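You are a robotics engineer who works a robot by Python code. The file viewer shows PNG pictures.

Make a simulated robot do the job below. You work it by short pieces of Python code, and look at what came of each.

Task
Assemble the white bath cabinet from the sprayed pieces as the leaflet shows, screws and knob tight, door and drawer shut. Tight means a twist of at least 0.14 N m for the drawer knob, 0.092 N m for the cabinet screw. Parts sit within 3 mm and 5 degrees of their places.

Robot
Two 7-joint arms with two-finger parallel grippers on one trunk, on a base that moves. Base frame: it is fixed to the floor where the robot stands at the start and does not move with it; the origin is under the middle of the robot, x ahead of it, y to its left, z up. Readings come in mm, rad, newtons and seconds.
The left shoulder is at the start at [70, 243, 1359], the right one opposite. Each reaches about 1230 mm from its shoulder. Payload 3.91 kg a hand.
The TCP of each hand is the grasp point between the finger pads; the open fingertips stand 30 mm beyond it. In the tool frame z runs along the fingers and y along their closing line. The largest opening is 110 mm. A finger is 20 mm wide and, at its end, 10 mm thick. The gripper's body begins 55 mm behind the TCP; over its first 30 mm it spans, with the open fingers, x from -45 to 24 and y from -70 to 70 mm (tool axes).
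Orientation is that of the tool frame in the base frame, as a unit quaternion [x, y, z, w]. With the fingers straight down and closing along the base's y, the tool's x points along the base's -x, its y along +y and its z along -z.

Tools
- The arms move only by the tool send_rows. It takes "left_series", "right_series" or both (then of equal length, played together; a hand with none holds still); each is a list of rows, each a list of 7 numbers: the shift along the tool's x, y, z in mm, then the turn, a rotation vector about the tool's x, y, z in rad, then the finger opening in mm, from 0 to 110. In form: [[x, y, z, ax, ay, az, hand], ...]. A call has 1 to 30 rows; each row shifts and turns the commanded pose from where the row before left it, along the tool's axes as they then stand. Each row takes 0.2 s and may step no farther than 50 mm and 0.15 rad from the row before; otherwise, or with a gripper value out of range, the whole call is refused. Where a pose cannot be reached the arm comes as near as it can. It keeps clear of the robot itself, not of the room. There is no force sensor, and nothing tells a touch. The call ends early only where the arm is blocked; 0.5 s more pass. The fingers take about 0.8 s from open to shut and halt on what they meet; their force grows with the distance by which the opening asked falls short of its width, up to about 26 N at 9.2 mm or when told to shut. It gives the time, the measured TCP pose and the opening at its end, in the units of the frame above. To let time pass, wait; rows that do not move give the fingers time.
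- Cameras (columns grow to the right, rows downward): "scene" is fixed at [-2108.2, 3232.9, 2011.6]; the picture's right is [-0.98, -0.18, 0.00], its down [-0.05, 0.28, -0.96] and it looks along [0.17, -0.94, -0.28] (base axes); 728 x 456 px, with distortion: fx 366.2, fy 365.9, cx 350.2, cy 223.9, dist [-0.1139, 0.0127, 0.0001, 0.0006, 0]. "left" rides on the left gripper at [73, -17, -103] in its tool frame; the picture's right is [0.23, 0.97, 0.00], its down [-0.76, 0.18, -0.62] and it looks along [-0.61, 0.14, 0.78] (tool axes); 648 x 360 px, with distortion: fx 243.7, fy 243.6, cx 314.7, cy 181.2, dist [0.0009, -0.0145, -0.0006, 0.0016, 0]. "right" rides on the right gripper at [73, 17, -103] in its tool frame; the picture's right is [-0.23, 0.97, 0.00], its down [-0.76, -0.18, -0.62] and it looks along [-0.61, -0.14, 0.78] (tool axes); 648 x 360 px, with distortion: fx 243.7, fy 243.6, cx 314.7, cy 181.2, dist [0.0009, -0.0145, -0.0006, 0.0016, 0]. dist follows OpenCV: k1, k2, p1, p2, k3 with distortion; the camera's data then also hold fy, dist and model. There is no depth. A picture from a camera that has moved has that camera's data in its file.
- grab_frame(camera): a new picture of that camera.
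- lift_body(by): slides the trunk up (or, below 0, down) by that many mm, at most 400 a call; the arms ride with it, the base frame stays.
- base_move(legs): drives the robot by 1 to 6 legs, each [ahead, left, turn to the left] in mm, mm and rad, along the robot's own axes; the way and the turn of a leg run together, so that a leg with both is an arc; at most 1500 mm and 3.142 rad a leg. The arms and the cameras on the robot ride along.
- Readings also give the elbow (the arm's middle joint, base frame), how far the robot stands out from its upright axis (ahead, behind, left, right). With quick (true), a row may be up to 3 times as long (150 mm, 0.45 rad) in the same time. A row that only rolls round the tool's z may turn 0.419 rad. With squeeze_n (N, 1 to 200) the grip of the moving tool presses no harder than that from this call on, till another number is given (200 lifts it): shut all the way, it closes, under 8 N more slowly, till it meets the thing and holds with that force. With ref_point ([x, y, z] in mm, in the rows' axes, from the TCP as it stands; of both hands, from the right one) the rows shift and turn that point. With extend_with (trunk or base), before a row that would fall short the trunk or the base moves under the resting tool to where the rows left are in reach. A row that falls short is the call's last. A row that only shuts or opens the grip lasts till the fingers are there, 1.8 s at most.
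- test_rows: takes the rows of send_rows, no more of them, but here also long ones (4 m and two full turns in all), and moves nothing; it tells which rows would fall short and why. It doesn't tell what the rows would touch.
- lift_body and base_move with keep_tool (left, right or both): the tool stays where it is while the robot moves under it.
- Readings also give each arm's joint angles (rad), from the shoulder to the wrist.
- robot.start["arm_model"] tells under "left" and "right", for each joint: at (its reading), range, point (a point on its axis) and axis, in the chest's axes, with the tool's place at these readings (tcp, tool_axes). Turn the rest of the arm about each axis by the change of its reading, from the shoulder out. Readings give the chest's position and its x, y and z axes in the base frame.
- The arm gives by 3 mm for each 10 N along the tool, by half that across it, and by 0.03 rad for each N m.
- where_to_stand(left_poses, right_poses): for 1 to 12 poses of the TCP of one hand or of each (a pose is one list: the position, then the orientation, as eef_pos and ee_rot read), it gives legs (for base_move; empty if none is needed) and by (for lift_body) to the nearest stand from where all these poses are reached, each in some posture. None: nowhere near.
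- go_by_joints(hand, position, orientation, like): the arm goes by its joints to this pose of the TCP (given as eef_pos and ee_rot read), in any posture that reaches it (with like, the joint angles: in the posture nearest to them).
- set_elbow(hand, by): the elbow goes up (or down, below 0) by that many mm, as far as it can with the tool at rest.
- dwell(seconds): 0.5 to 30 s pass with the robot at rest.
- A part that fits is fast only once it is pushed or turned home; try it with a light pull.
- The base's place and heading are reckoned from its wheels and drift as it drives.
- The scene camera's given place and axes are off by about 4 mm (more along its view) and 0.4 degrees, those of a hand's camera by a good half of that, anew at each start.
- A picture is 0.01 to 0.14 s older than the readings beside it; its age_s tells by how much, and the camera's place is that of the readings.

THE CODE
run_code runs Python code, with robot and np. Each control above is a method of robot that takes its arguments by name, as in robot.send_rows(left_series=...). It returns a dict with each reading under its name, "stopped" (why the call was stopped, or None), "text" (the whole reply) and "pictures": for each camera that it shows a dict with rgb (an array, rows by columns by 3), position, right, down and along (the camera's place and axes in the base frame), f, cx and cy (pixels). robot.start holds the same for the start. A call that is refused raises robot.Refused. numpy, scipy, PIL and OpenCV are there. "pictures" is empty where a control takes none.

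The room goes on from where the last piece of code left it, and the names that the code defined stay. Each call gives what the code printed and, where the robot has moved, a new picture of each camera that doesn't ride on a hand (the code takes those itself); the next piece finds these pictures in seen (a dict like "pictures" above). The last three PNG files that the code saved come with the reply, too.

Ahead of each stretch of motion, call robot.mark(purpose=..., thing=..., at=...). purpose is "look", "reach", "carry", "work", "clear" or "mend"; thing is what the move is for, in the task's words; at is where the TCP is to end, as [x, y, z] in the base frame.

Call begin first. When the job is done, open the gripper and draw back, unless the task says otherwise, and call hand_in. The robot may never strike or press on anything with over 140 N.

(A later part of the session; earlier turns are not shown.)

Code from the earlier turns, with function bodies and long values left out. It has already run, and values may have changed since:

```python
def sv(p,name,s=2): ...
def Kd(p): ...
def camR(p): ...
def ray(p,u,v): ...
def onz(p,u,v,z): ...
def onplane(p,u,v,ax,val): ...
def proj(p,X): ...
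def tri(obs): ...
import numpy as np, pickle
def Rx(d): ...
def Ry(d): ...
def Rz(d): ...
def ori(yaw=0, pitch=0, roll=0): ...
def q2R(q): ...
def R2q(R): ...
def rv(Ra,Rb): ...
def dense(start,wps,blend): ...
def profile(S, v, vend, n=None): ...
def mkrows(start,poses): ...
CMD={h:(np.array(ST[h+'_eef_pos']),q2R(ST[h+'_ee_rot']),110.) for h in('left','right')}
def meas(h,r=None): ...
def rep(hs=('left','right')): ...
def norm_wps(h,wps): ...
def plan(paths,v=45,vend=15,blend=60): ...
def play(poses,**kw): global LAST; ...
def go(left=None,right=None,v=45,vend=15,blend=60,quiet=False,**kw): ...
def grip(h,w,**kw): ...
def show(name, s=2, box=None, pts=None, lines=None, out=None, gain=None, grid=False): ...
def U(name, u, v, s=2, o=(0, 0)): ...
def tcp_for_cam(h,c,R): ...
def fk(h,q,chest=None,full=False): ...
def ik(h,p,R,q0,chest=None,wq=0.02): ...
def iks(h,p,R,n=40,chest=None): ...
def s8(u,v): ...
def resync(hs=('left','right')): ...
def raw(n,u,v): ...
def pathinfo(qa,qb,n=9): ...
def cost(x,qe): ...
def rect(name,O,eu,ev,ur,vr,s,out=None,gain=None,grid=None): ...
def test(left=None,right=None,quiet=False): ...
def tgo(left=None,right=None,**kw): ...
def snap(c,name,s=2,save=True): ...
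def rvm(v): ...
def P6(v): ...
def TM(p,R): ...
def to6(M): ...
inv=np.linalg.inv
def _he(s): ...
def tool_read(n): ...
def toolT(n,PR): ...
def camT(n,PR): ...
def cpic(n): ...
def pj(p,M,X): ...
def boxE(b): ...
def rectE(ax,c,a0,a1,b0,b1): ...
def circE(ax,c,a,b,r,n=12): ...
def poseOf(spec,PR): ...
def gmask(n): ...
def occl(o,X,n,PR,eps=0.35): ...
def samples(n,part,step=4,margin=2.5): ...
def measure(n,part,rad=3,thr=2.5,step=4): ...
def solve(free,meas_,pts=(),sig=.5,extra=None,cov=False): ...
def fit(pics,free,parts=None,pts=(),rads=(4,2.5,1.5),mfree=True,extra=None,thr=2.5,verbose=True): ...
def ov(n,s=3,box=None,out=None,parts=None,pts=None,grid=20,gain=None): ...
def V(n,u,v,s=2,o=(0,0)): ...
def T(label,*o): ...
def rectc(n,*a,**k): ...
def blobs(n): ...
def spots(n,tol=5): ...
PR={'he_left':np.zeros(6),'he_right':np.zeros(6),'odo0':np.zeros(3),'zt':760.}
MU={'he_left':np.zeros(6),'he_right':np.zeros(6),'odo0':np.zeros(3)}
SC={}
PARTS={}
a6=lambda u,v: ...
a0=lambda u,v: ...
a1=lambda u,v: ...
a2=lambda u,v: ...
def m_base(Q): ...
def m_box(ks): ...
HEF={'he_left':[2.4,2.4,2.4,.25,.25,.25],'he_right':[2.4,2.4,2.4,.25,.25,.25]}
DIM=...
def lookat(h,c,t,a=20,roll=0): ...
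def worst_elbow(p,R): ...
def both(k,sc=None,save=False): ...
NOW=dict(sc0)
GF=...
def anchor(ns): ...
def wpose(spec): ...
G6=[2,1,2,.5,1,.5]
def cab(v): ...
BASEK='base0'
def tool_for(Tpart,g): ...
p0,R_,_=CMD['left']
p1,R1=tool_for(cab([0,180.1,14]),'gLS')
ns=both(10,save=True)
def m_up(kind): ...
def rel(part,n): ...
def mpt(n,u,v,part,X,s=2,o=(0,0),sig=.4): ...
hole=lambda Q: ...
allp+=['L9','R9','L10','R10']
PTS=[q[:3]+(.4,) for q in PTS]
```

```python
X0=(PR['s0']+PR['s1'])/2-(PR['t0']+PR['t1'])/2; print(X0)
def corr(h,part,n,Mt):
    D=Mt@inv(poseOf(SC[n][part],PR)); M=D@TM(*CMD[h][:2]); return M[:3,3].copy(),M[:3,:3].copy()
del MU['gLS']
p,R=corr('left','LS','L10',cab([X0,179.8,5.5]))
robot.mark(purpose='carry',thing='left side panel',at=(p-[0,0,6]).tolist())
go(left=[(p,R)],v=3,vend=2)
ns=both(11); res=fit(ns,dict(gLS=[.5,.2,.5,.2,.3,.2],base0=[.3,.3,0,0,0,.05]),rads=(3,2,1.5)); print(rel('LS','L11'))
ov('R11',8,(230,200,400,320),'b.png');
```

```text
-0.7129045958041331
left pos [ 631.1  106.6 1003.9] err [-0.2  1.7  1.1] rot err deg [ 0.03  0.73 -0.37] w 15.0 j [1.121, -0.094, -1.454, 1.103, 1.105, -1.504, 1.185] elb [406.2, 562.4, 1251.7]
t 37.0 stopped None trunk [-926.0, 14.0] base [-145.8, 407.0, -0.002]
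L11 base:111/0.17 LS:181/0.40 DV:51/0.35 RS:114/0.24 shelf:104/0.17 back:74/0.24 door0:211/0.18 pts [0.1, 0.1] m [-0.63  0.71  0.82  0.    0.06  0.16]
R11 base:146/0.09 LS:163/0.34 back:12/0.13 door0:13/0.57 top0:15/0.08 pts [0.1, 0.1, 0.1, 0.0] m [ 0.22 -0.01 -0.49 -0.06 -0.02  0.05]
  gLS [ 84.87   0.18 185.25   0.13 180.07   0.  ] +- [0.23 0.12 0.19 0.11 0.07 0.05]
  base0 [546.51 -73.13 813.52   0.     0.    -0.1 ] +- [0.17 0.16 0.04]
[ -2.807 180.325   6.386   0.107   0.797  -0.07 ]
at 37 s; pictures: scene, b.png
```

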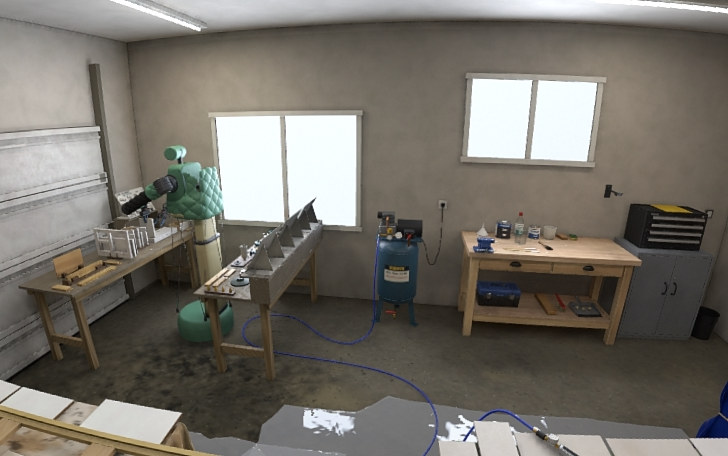

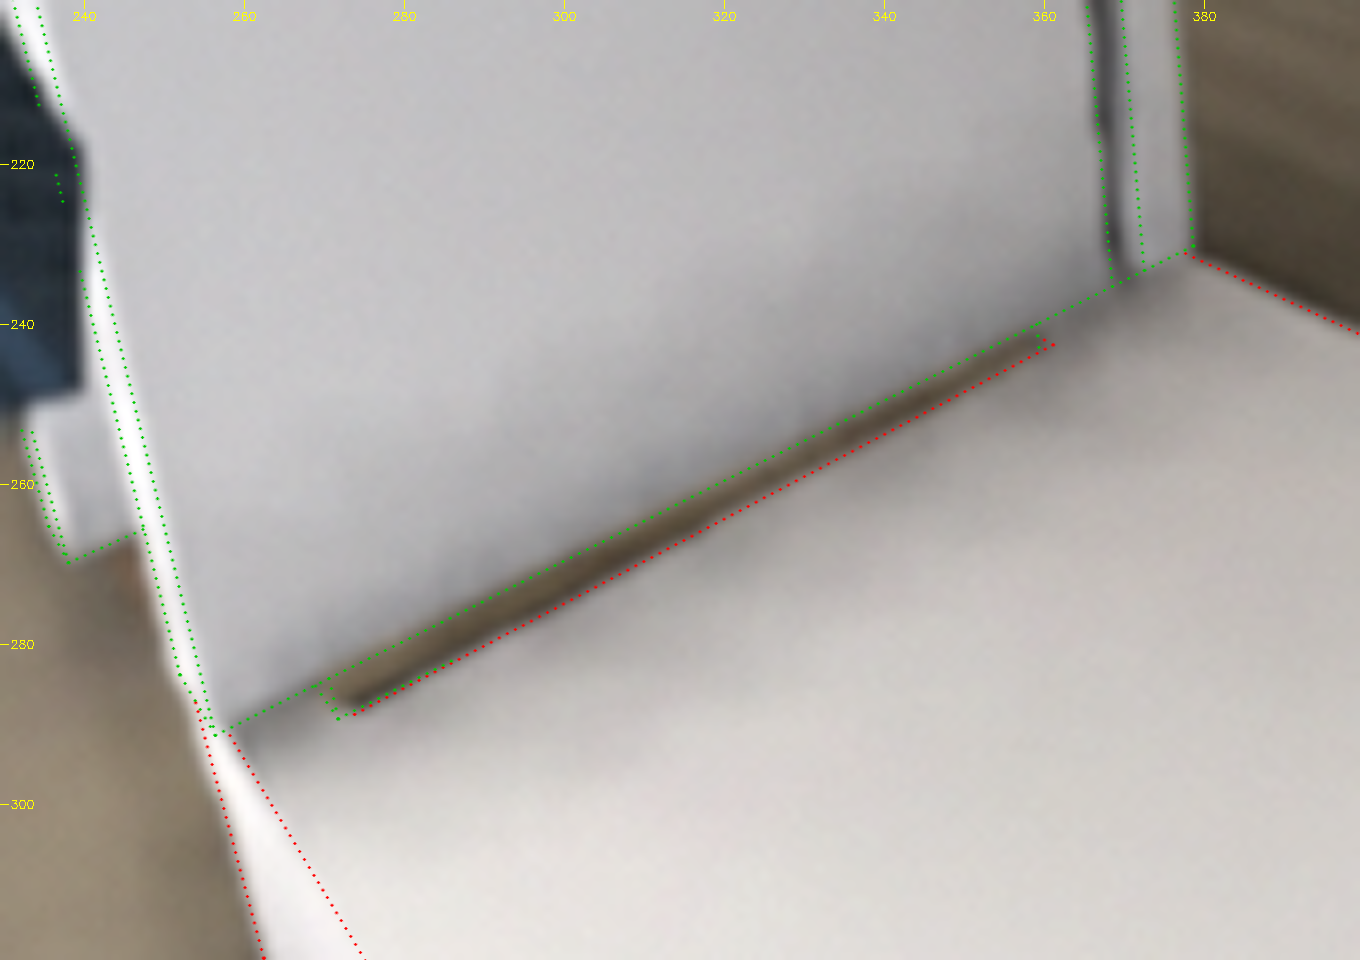

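```python
p,R,_=CMD['left']; go(left=[(p+[0,0,5],R)],v=5,vend=3)
ns=both(12); res=fit(ns,dict(gLS=[.5,.2,.5,.2,.3,.2],base0=[.3,.3,0,0,0,.05]),rads=(4,2,1.5)); print(rel('LS','L12'))
ov('R12',8,(230,200,400,320),'b.png');
```

```text
left pos [ 631.   106.1 1006.8] err [-0.3  1.2 -1. ] rot err deg [-0.09  0.16 -0.14] w 15.0 j [1.122, -0.089, -1.454, 1.122, 1.096, -1.504, 1.199] elb [408.1, 564.4, 1254.4]
t 37.7 stopped None trunk [-926.0, 14.0] base [-145.8, 407.0, -0.002]
L12 base:81/0.07 LS:203/0.35 DV:52/0.28 RS:117/0.29 shelf:103/0.18 back:75/0.24 door0:209/0.17 pts [0.2, 0.2] m [-0.48 -0.97  1.02  0.13  0.15  0.01]
R12 base:148/0.07 LS:185/0.43 back:12/0.19 door0:17/0.62 top0:15/0.07 pts [0.1, 0.2, 0.0, 0.1] m [ 0.35  0.01 -0.53 -0.05 -0.05  0.05]
  gLS [ 85.1    0.17 185.24   0.1  180.12   0.02] +- [0.22 0.12 0.19 0.11 0.06 0.05]
  base0 [546.49 -73.21 813.52   0.     0.    -0.11] +- [0.17 0.17 0.04]
[ -2.2   179.111   8.959  -0.052   0.26   -0.018]
at 38 s; pictures: scene, b.png
```

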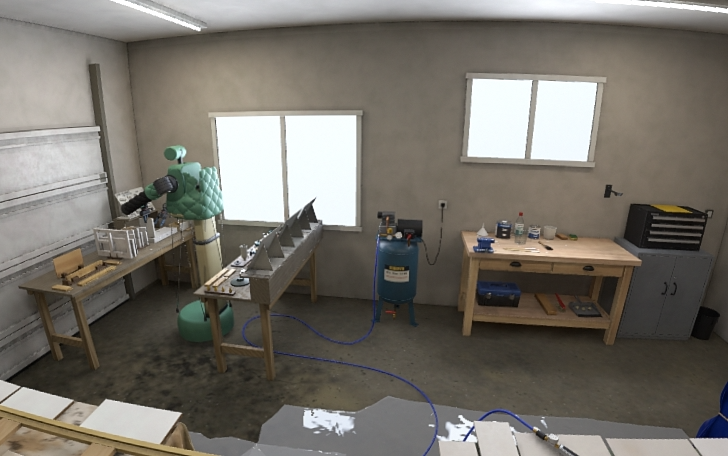

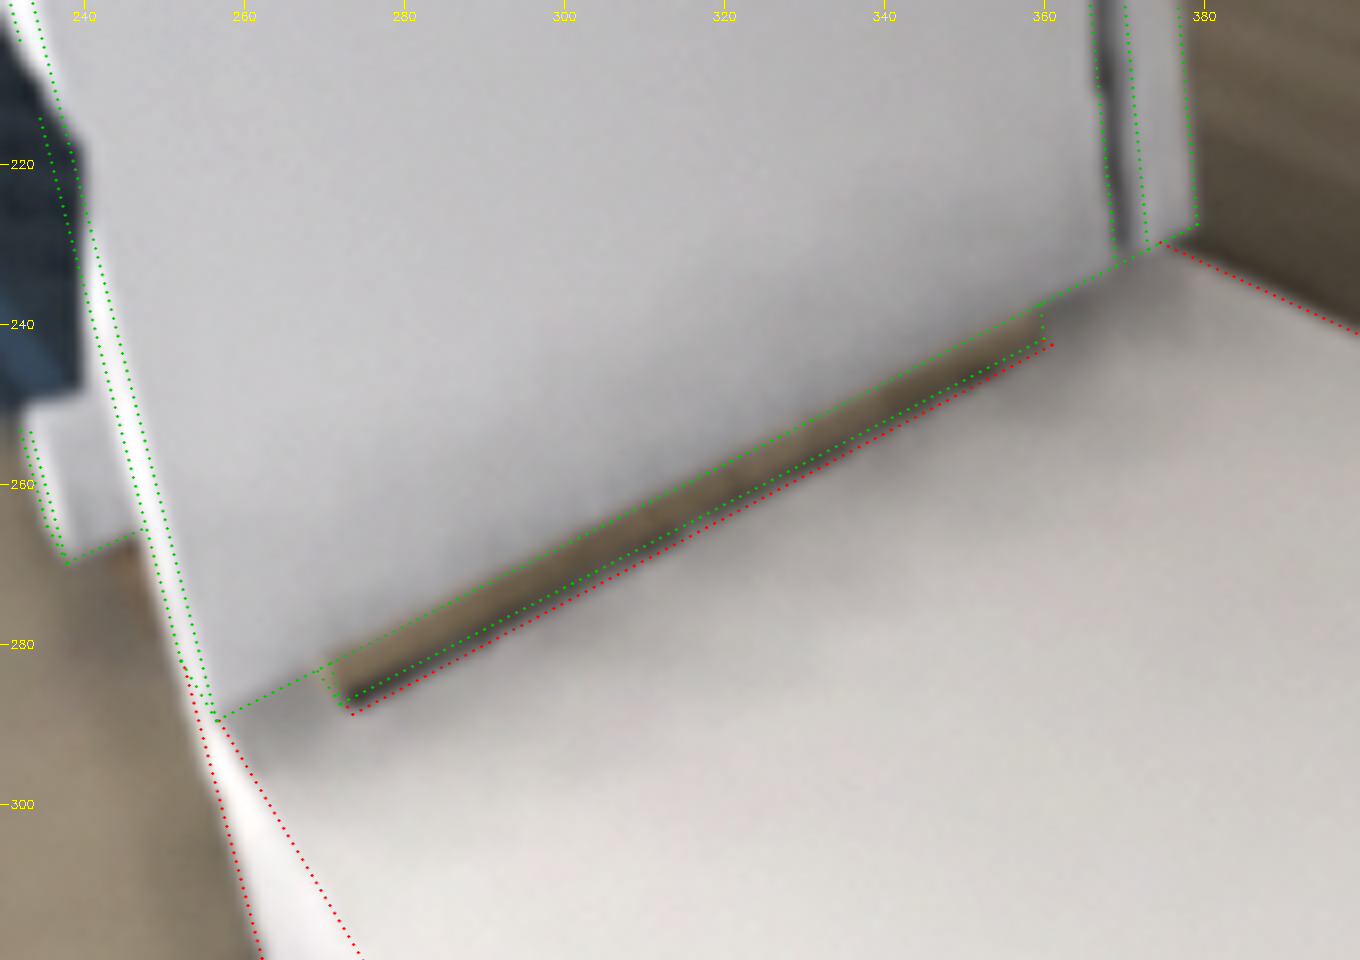

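```python
p,R=corr('left','LS','L12',cab([X0+.2,179.8,8.5]))
robot.mark(purpose='work',thing='left side panel',at=(p-[0,0,9]).tolist())
play({'left':[(p,R,0),(p,R,0),(p-[0,0,2],R,0),(p-[0,0,4],R,0),(p-[0,0,6.5],R,0),(p-[0,0,9],R,0)]});rep(['left'])
PR['_p']=0
ns=both(13); res=fit(ns,dict(gLS=[.5,.2,.5,.2,.3,.2],base0=[.3,.3,0,0,0,.05]),rads=(4,2,1.5)); print(rel('LS','L13'))
ov('R13',8,(230,200,400,320),'b.png');
```

```text
left pos [633.2 107.7 999.7] err [1.  2.3 0.9] rot err deg [-0.02 -0.16  0.18] w 15.0 j [1.124, -0.089, -1.47, 1.114, 1.098, -1.485, 1.204] elb [408.1, 564.4, 1254.4]
t 39.4 stopped None trunk [-926.0, 14.0] base [-145.8, 407.0, -0.002]
L13 base:109/0.15 LS:176/0.32 DV:47/0.26 RS:106/0.25 shelf:105/0.30 back:71/0.26 door0:213/0.19 pts [0.1, 0.2] m [-0.79 -0.11  1.43  0.02  0.02  0.01]
R13 base:147/0.13 LS:165/0.44 back:10/0.08 door0:13/0.28 top0:15/0.10 pts [0.1, 0.2, 0.2, 0.1] m [ 0.06  0.24 -0.72 -0.04 -0.02  0.07]
  gLS [ 85.52   0.17 185.39   0.06 180.27   0.09] +- [0.24 0.14 0.21 0.11 0.07 0.06]
  base0 [546.52 -73.07 813.52   0.     0.    -0.09] +- [0.17 0.16 0.04]
[  0.318 179.464  -0.102  -0.173  -0.002   0.353]
at 39 s; pictures: scene, b.png
```

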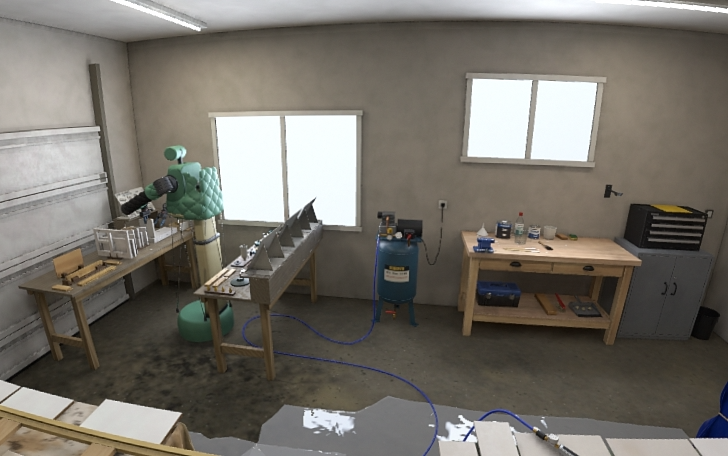

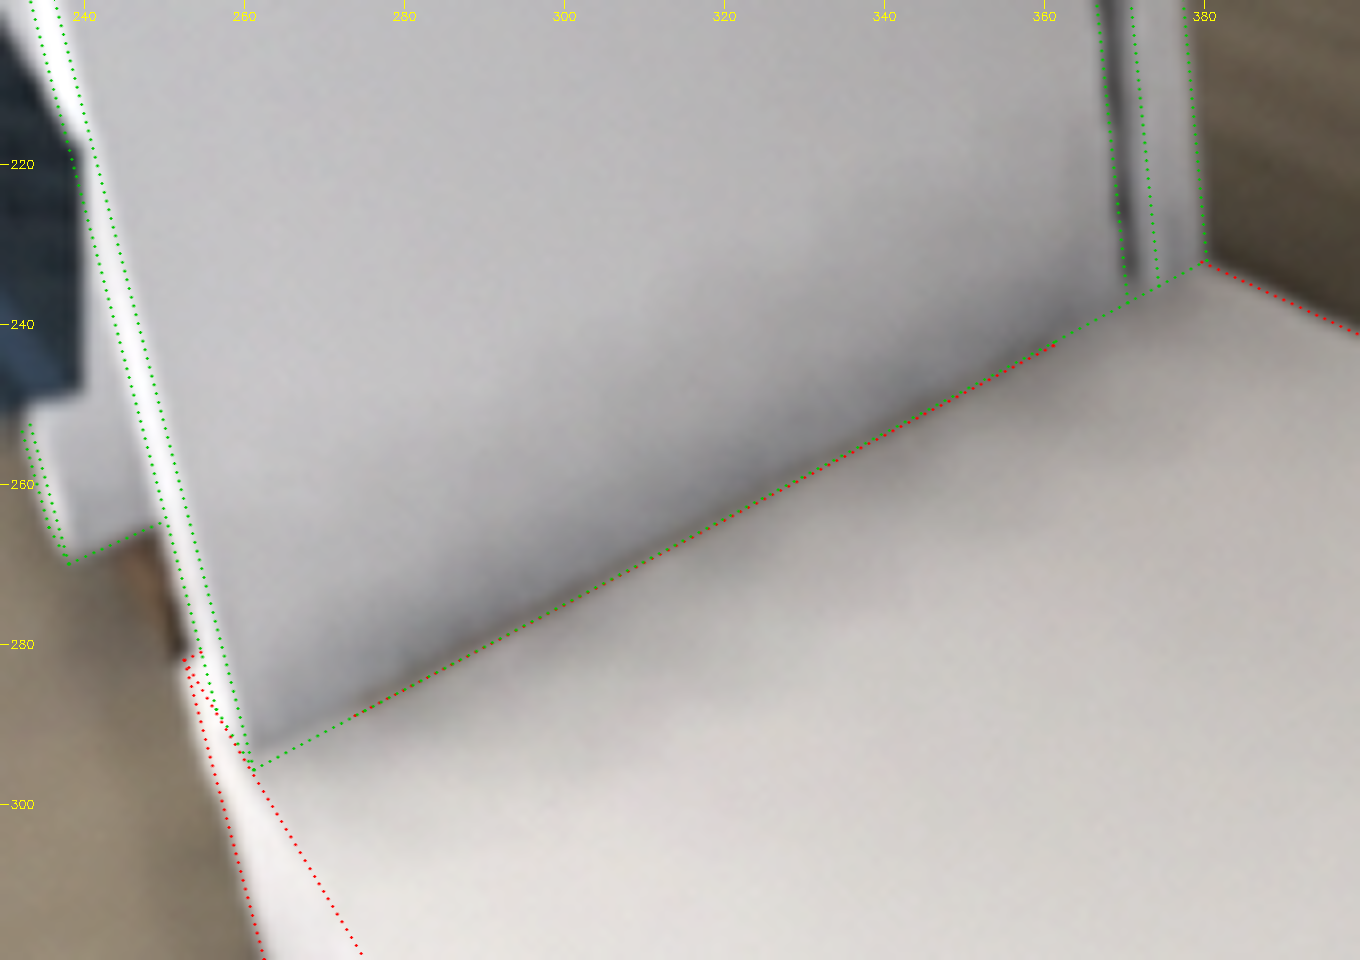

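```python
p,R,_=CMD['left']
play({'left':[(p-[0,0,3],R,0),(p-[0,0,6],R,0),(p-[0,0,8],R,0),(p-[0,0,8],R,0)]});rep(['left'])
ns=both(14); res=fit(ns,dict(gLS=[.5,.2,1,.2,.3,.2],base0=[.3,.3,0,0,0,.05]),rads=(4,2,1.5)); print(rel('LS','L14'))
play({'left':[(p-[0,0,3],R,0),(p+[0,0,1],R,0),(p+[0,0,3.5],R,0)]});rep(['left'])
ns=both(15); res=fit(ns,dict(gLS=[.5,.2,1,.2,.3,.2],base0=[.3,.3,0,0,0,.05]),rads=(4,2,1.5)); print(rel('LS','L15'))
show('R14',8,(230,200,400,320),out='a.png');show('R15',8,(230,200,400,320),out='b.png')
```

```text
left pos [631.3 105.6 998.3] err [-0.9  0.2  7.5] rot err deg [ 0.32 -0.27  0.18] w 15.0 j [1.124, -0.099, -1.473, 1.096, 1.093, -1.487, 1.199] elb [407.1, 557.8, 1253.6]
t 40.5 stopped None trunk [-926.0, 14.0] base [-145.9, 407.0, -0.002]
L14 base:109/0.14 LS:174/0.38 DV:48/0.39 RS:105/0.17 shelf:102/0.31 back:71/0.28 door0:215/0.16 pts [0.0, 0.2] m [-0.61  0.18  0.65  0.04  0.16  0.05]
R14 base:147/0.11 LS:156/0.40 back:12/0.14 door0:14/0.38 top0:14/0.11 pts [0.2, 0.2, 0.1] m [ 0.38  1.15  0.15  0.01  0.02 -0.03]
  gLS [ 85.79   0.13 185.32   0.15 180.35   0.05] +- [0.25 0.14 0.22 0.11 0.07 0.06]
  base0 [546.51 -73.05 813.52   0.     0.    -0.08] +- [0.17 0.16 0.04]
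[  0.153 179.469  -0.741   0.404  -0.176   0.322]
left pos [ 631.2  106.8 1003. ] err [-1.   1.4  0.7] rot err deg [-0.14 -0.27  0.07] w 15.0 j [1.124, -0.087, -1.466, 1.122, 1.093, -1.492, 1.208] elb [405.7, 566.2, 1256.9]
t 41.6 stopped None trunk [-926.0, 14.0] base [-145.8, 407.0, -0.002]
L15 base:108/0.14 LS:174/0.48 DV:50/0.33 RS:113/0.23 shelf:104/0.21 back:72/0.24 door0:214/0.17 pts [0.1, 0.3] m [-0.9  -0.19  1.94  0.06  0.12  0.11]
R15 base:148/0.08 LS:166/0.30 back:11/0.19 door0:14/0.45 top0:15/0.08 pts [0.2, 0.2, 0.2, 0.1] m [-0.76  0.99 -0.13  0.   -0.08 -0.07]
  gLS [ 85.74   0.09 184.71   0.16 180.32   0.01] +- [0.23 0.14 0.21 0.11 0.07 0.06]
  base0 [546.43 -73.06 813.52   0.     0.    -0.09] +- [0.17 0.16 0.04]
[ -0.251 179.625   3.806  -0.024  -0.165   0.311]
at 42 s; pictures: scene, a.png, b.png
```

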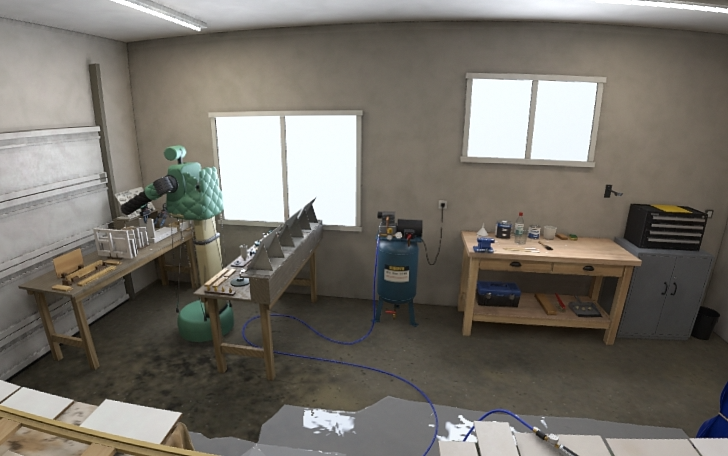

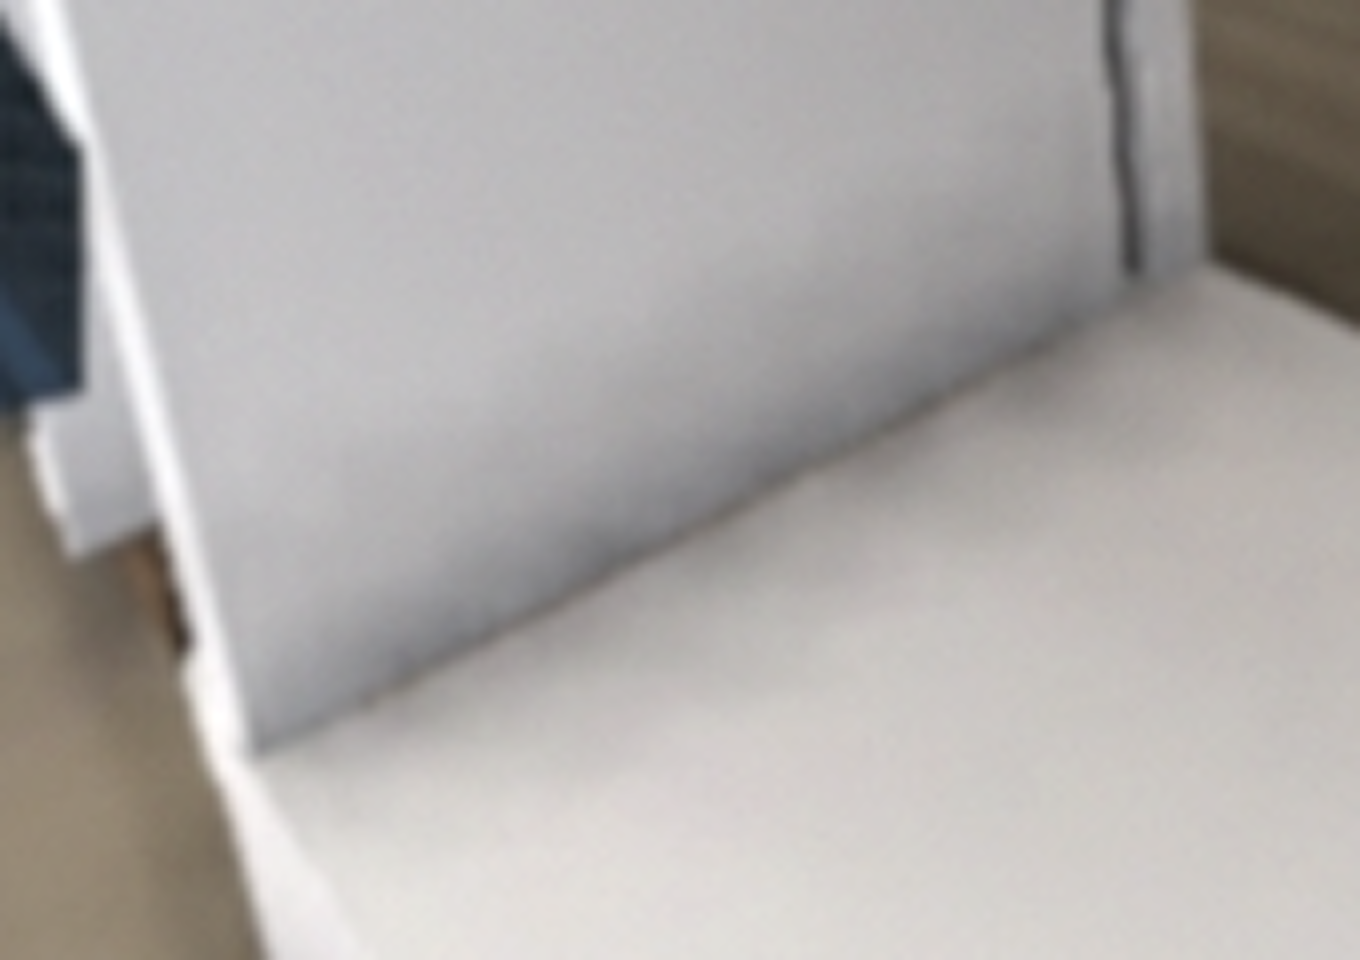

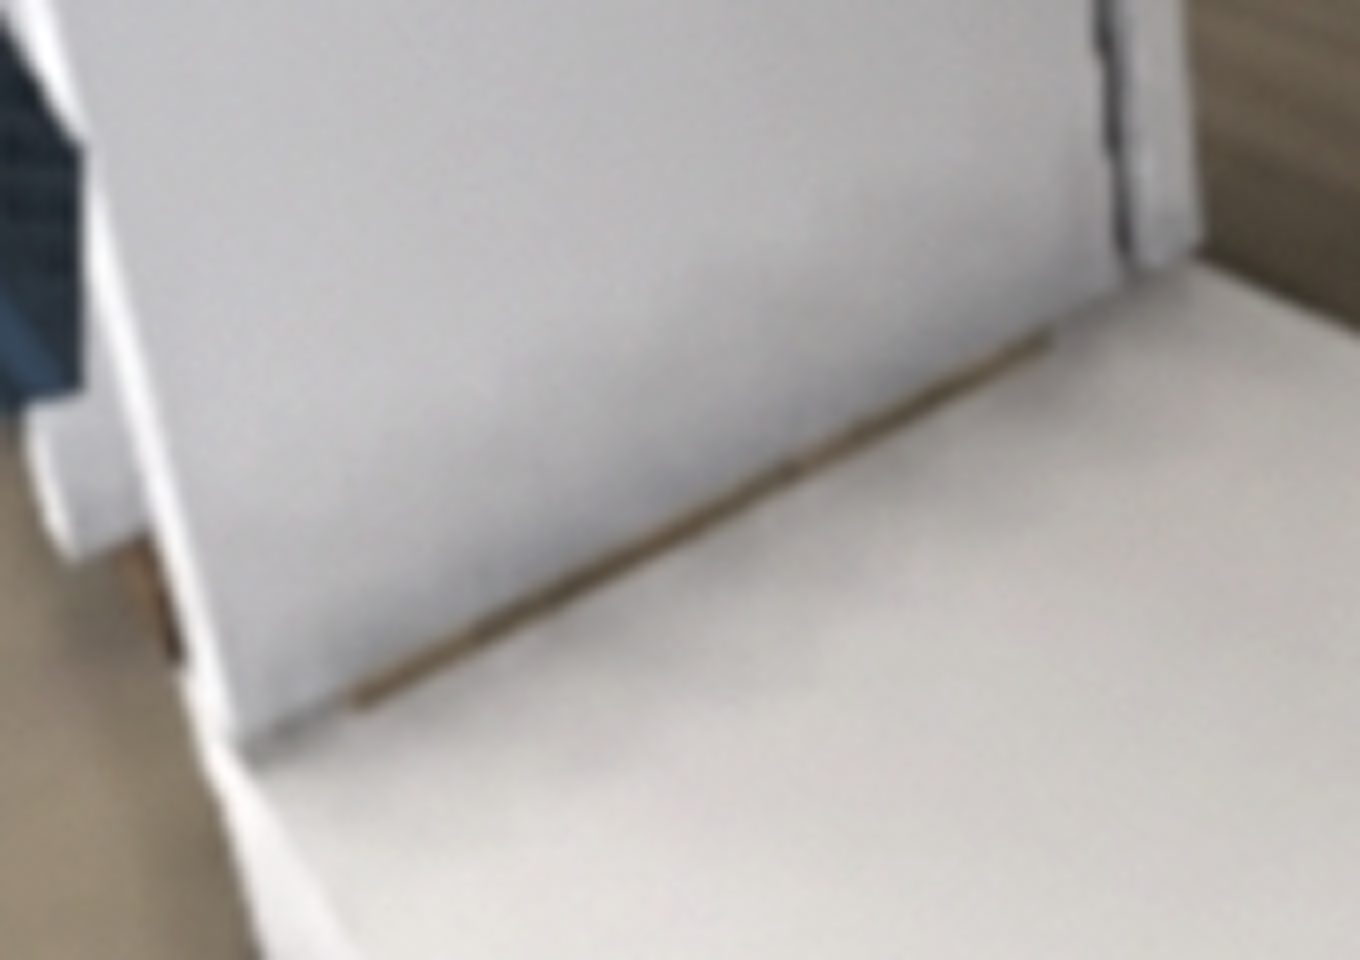

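```python
play({'left':[(p-[0,0,d],R,0) for d in (0,4,8,11,14,14)]});rep(['left'])
ns=both(16); res=fit(ns,dict(gLS=[.5,.2,2,.2,.3,.2],base0=[.3,.3,0,0,0,.05]),rads=(4,2,1.5)); print(rel('LS','L16'))
play({'left':[(p-[0,0,d],R,0) for d in (9,4,1)]});rep(['left'])
ns=both(17); res=fit(ns,dict(gLS=[.5,.2,2,.2,.3,.2],base0=[.3,.3,0,0,0,.05]),rads=(4,2,1.5)); print(rel('LS','L17'))
show('R16',8,(230,200,400,320),out='a.png');show('R17',8,(230,200,400,320),out='b.png')
```

```text
left pos [632.  106.2 997.6] err [-0.2  0.8 12.8] rot err deg [ 0.32 -0.38 -0.16] w 15.0 j [1.119, -0.101, -1.466, 1.089, 1.087, -1.489, 1.192] elb [405.4, 557.4, 1250.9]
t 42.8 stopped None trunk [-926.0, 14.0] base [-145.9, 407.0, -0.002]
L16 base:110/0.14 LS:167/0.34 DV:48/0.45 RS:104/0.24 shelf:104/0.30 back:68/0.29 door0:214/0.17 pts [0.0, 0.2] m [-0.94 -0.66  0.53  0.14  0.14  0.06]
R16 base:146/0.10 LS:145/0.38 back:12/0.12 door0:17/0.58 top0:14/0.07 pts [0.3, 0.2, 0.1] m [ 0.15  0.19 -0.97  0.14 -0.01  0.09]
  gLS [ 85.95   0.1  184.83   0.17 180.37   0.07] +- [0.24 0.15 0.23 0.11 0.07 0.06]
  base0 [546.49 -72.97 813.52   0.     0.    -0.08] +- [0.17 0.16 0.04]
[  0.123 179.452  -0.747   0.297  -0.157   0.262]
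left pos [ 633.3  107.8 1000.2] err [1.1 2.4 2.4] rot err deg [-0.02  0.19 -0.04] w 15.0 j [1.119, -0.093, -1.459, 1.107, 1.089, -1.492, 1.196] elb [405.2, 563.3, 1248.1]
t 43.8 stopped None trunk [-926.0, 14.0] base [-145.8, 407.0, -0.002]
L17 base:110/0.12 LS:172/0.31 DV:45/0.33 RS:106/0.25 shelf:105/0.39 back:71/0.32 door0:217/0.16 pts [0.1, 0.2] m [0.46 0.12 0.89 0.04 0.12 0.02]
R17 base:141/0.14 LS:164/0.45 back:12/0.14 door0:13/0.51 top0:15/0.12 pts [0.2, 0.1, 0.3, 0.1] m [1.7  2.68 0.45 0.05 0.04 0.02]
  gLS [ 85.88   0.04 184.82   0.2  180.34   0.1 ] +- [0.25 0.14 0.24 0.11 0.07 0.06]
  base0 [546.57 -72.96 813.52   0.     0.    -0.06] +- [0.17 0.16 0.04]
[  0.193 179.38    0.317   0.01    0.199   0.299]
at 44 s; pictures: scene, a.png, b.png
```

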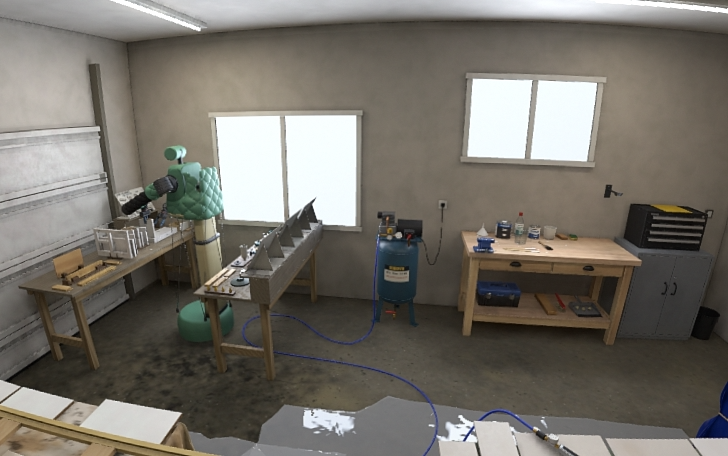

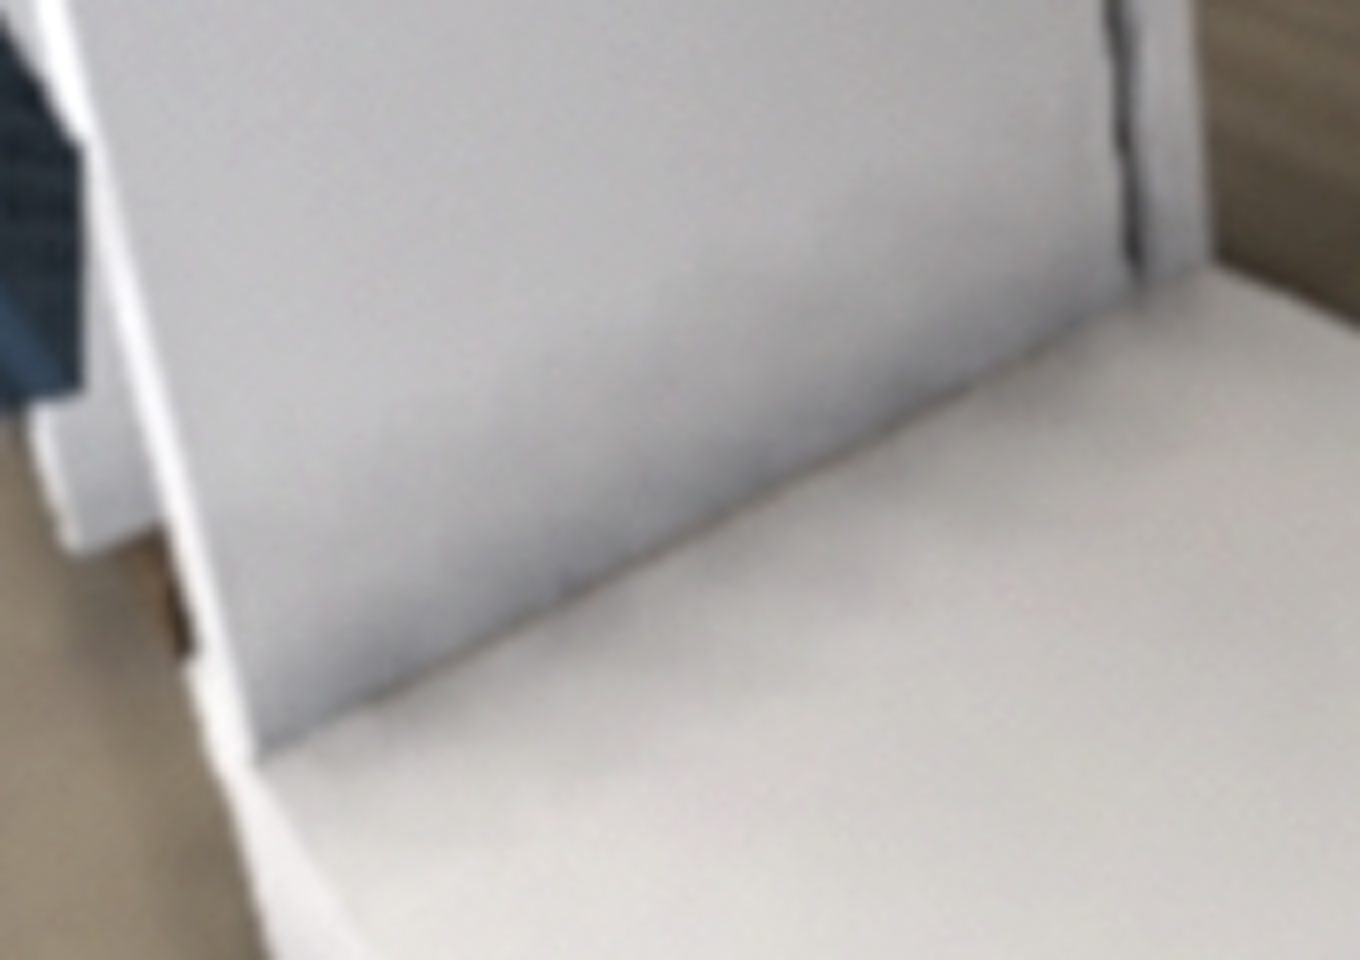

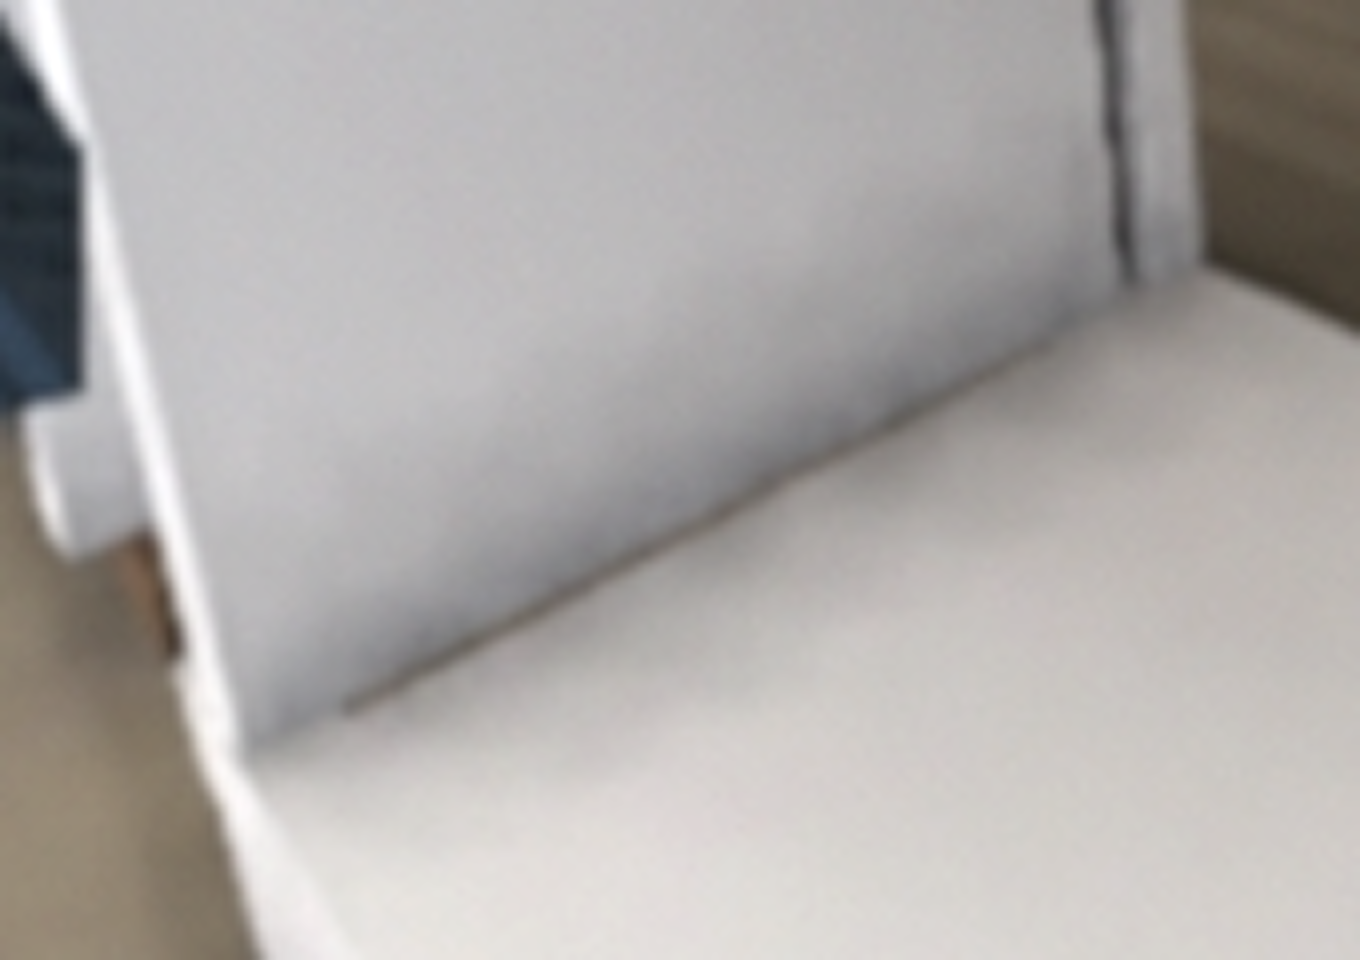

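```python
import time
def settle(t=2.0): time.sleep(t)
p,R,_=CMD['left']
robot.mark(purpose='clear',thing='left side panel',at=(p+[0,0,100]).tolist())
play({'left':[(p-[0,0,1.5],R,0),(p-[0,0,1.5],R,45),(p-[0,0,1.5],R,45)]})
go(left=[(p+[0,0,75],R,55),(p+[-10,150,170],R,80)],vend=40,quiet=True)
PR['cLS']=np.array([0,179.8,-.7,0,0,0]); NOW['LS']=('on','base0','cLS')
pl,Rl=lookat('left',np.array([490,830,1160.]),[640,580,900]); print(pl)
pr=np.array([635.9,331.6,1040]);Rr=ori(-0.09)
robot.mark(purpose='reach',thing='right side panel',at=pr.tolist())
tgo(left=[([570,560,1200],ori(-25,10),110),(pl,Rl,110)],right=[([575,-10,1110],ori(45,20),90),([630,250,1120],ori(5,2),45),(pr,Rr,38)],blend=80)
settle(); ns=both(18,save=True); res=fit(ns,{}); anchor(ns)
```

```text
[ 562.757  741.781 1103.867]
right right hand would fall short: row 2, 3 (row 2: the arm would meet the other arm; short by 83.0 mm and 0.227 rad; the last pose is in reach with the trunk moved by -400.0 mm; with extend_with the robot looks for a place from which the rows are in reach)
NOT MOVED
L18 base:96/0.19 LS:115/0.21 DV:111/0.27 RS:188/0.35 shelf:94/0.27 back:124/0.19 door0:103/0.26 top0:125/0.19 pts [0.2, 0.2, 0.2] m [-1.42  0.17  0.15 -0.01  0.05 -0.07]
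R18 base:145/0.09 LS:131/0.44 back:12/0.07 door0:13/0.31 top0:15/0.12 pts [0.1, 0.2, 0.4, 0.2] m [-0.04 -0.82  0.14  0.05  0.02  0.02]
left true-cmd [0.06 2.85 2.17] [ 0.11 -0.1  -0.04]
right true-cmd [1.01 1.45 0.5 ] [-0.06  0.09 -0.11]
at 47 s; pictures: scene, L18.png, R18.png
```

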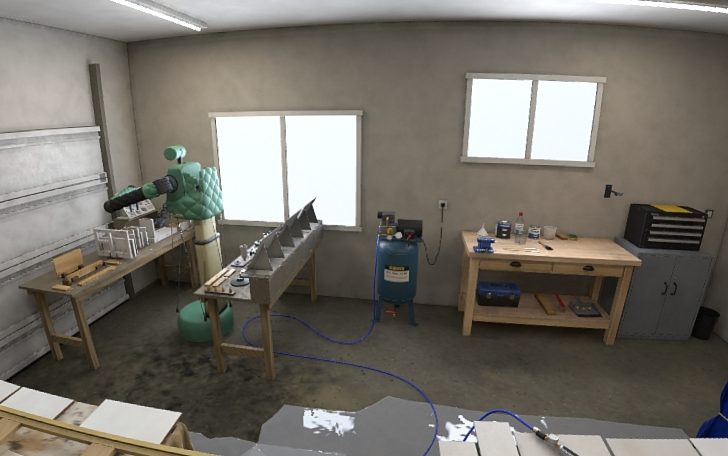

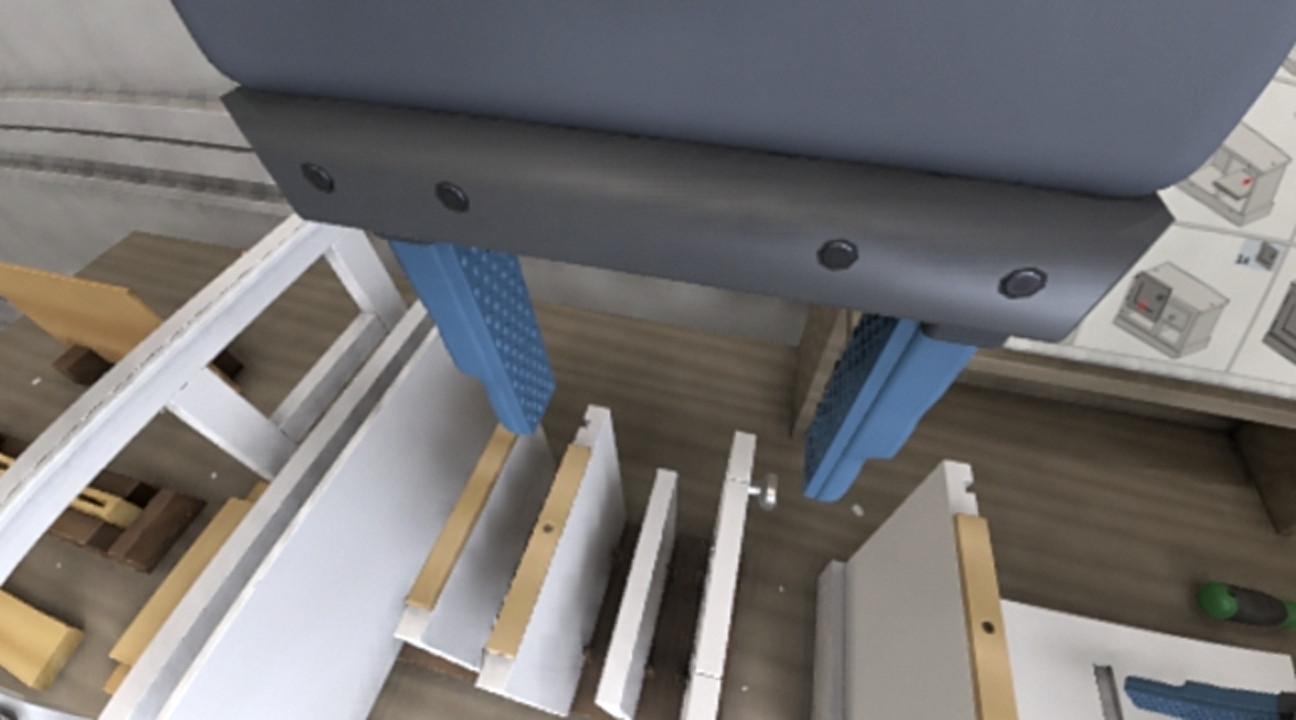

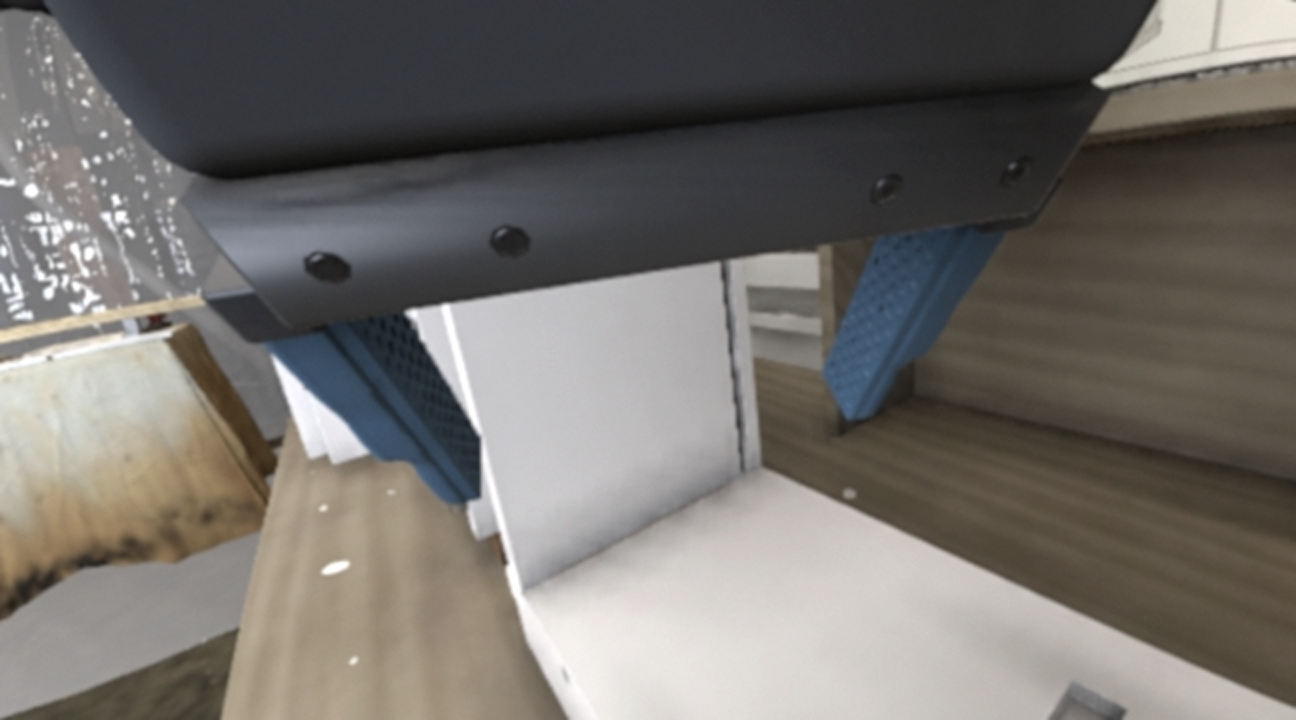

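```python
def test(left=None,right=None,v=45,vend=15,blend=60,**kw):
    paths={h:w for h,w in (('left',left),('right',right)) if w}; P=plan(paths,v,vend,blend); n=len(next(iter(P.values())))
    ix=np.unique(np.round(np.linspace(0,n-1,min(n,30))).astype(int))
    r=robot.test_rows(**{h+'_series':mkrows(CMD[h],[P[h][i] for i in ix]) for h in P})
    if 'every row' not in r['text']: print(n,r['text']); return False
    return True
def tgo(left=None,right=None,**kw):
    if test(left,right,**kw): return go(left,right,**kw)
    print('NOT MOVED'); return False
if tgo(left=[([570,560,1200],ori(-25,10),110),(pl,Rl,110)],right=[([575,-10,1110],ori(45,20),90),([630,250,1120],ori(5,2),45),(pr,Rr,38)],blend=80):
    settle(); ns=both(19,save=True); res=fit(ns,{}); anchor(ns)
```

```text
left pos [ 562.5  741.2 1101.1] err [-0.3 -0.6 -2.8] rot err deg [-0.01 -0.05  0.1 ] w 110.1 j [1.004, 1.185, -1.295, 1.972, 1.412, -0.937, -0.3] elb [131.1, 1138.0, 1362.9]
right pos [ 635.4  329.3 1039.1] err [-0.5 -2.3 -0.9] rot err deg [ 0.11 -0.    0.32] w 37.7 j [1.506, 0.525, -1.95, 1.653, 1.468, -1.161, 1.154] elb [404.6, -74.2, 1437.2]
t 51.8 stopped None trunk [-926.0, 14.0] base [-145.8, 407.0, -0.002]
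L19 DV:36/0.13 RS:40/0.19 back:13/0.47 door0:24/0.31 top0:156/0.10 pts [0.1] m [ 0.45 -0.28  1.01 -0.04  0.03 -0.06]
R19 LS:132/0.44 DV:193/0.33 RS:294/0.45 shelf:131/0.23 back:144/0.24 door0:132/0.28 top0:101/0.23 pts [] m [-1.05 -1.22  1.12 -0.03 -0.1  -0.12]
left true-cmd [-1.8  -1.59 -2.29] [ 0.02 -0.16  0.09]
right true-cmd [-1.39 -2.16 -1.75] [ 0.12 -0.09  0.44]
at 52 s; pictures: scene, L19.png, R19.png
```

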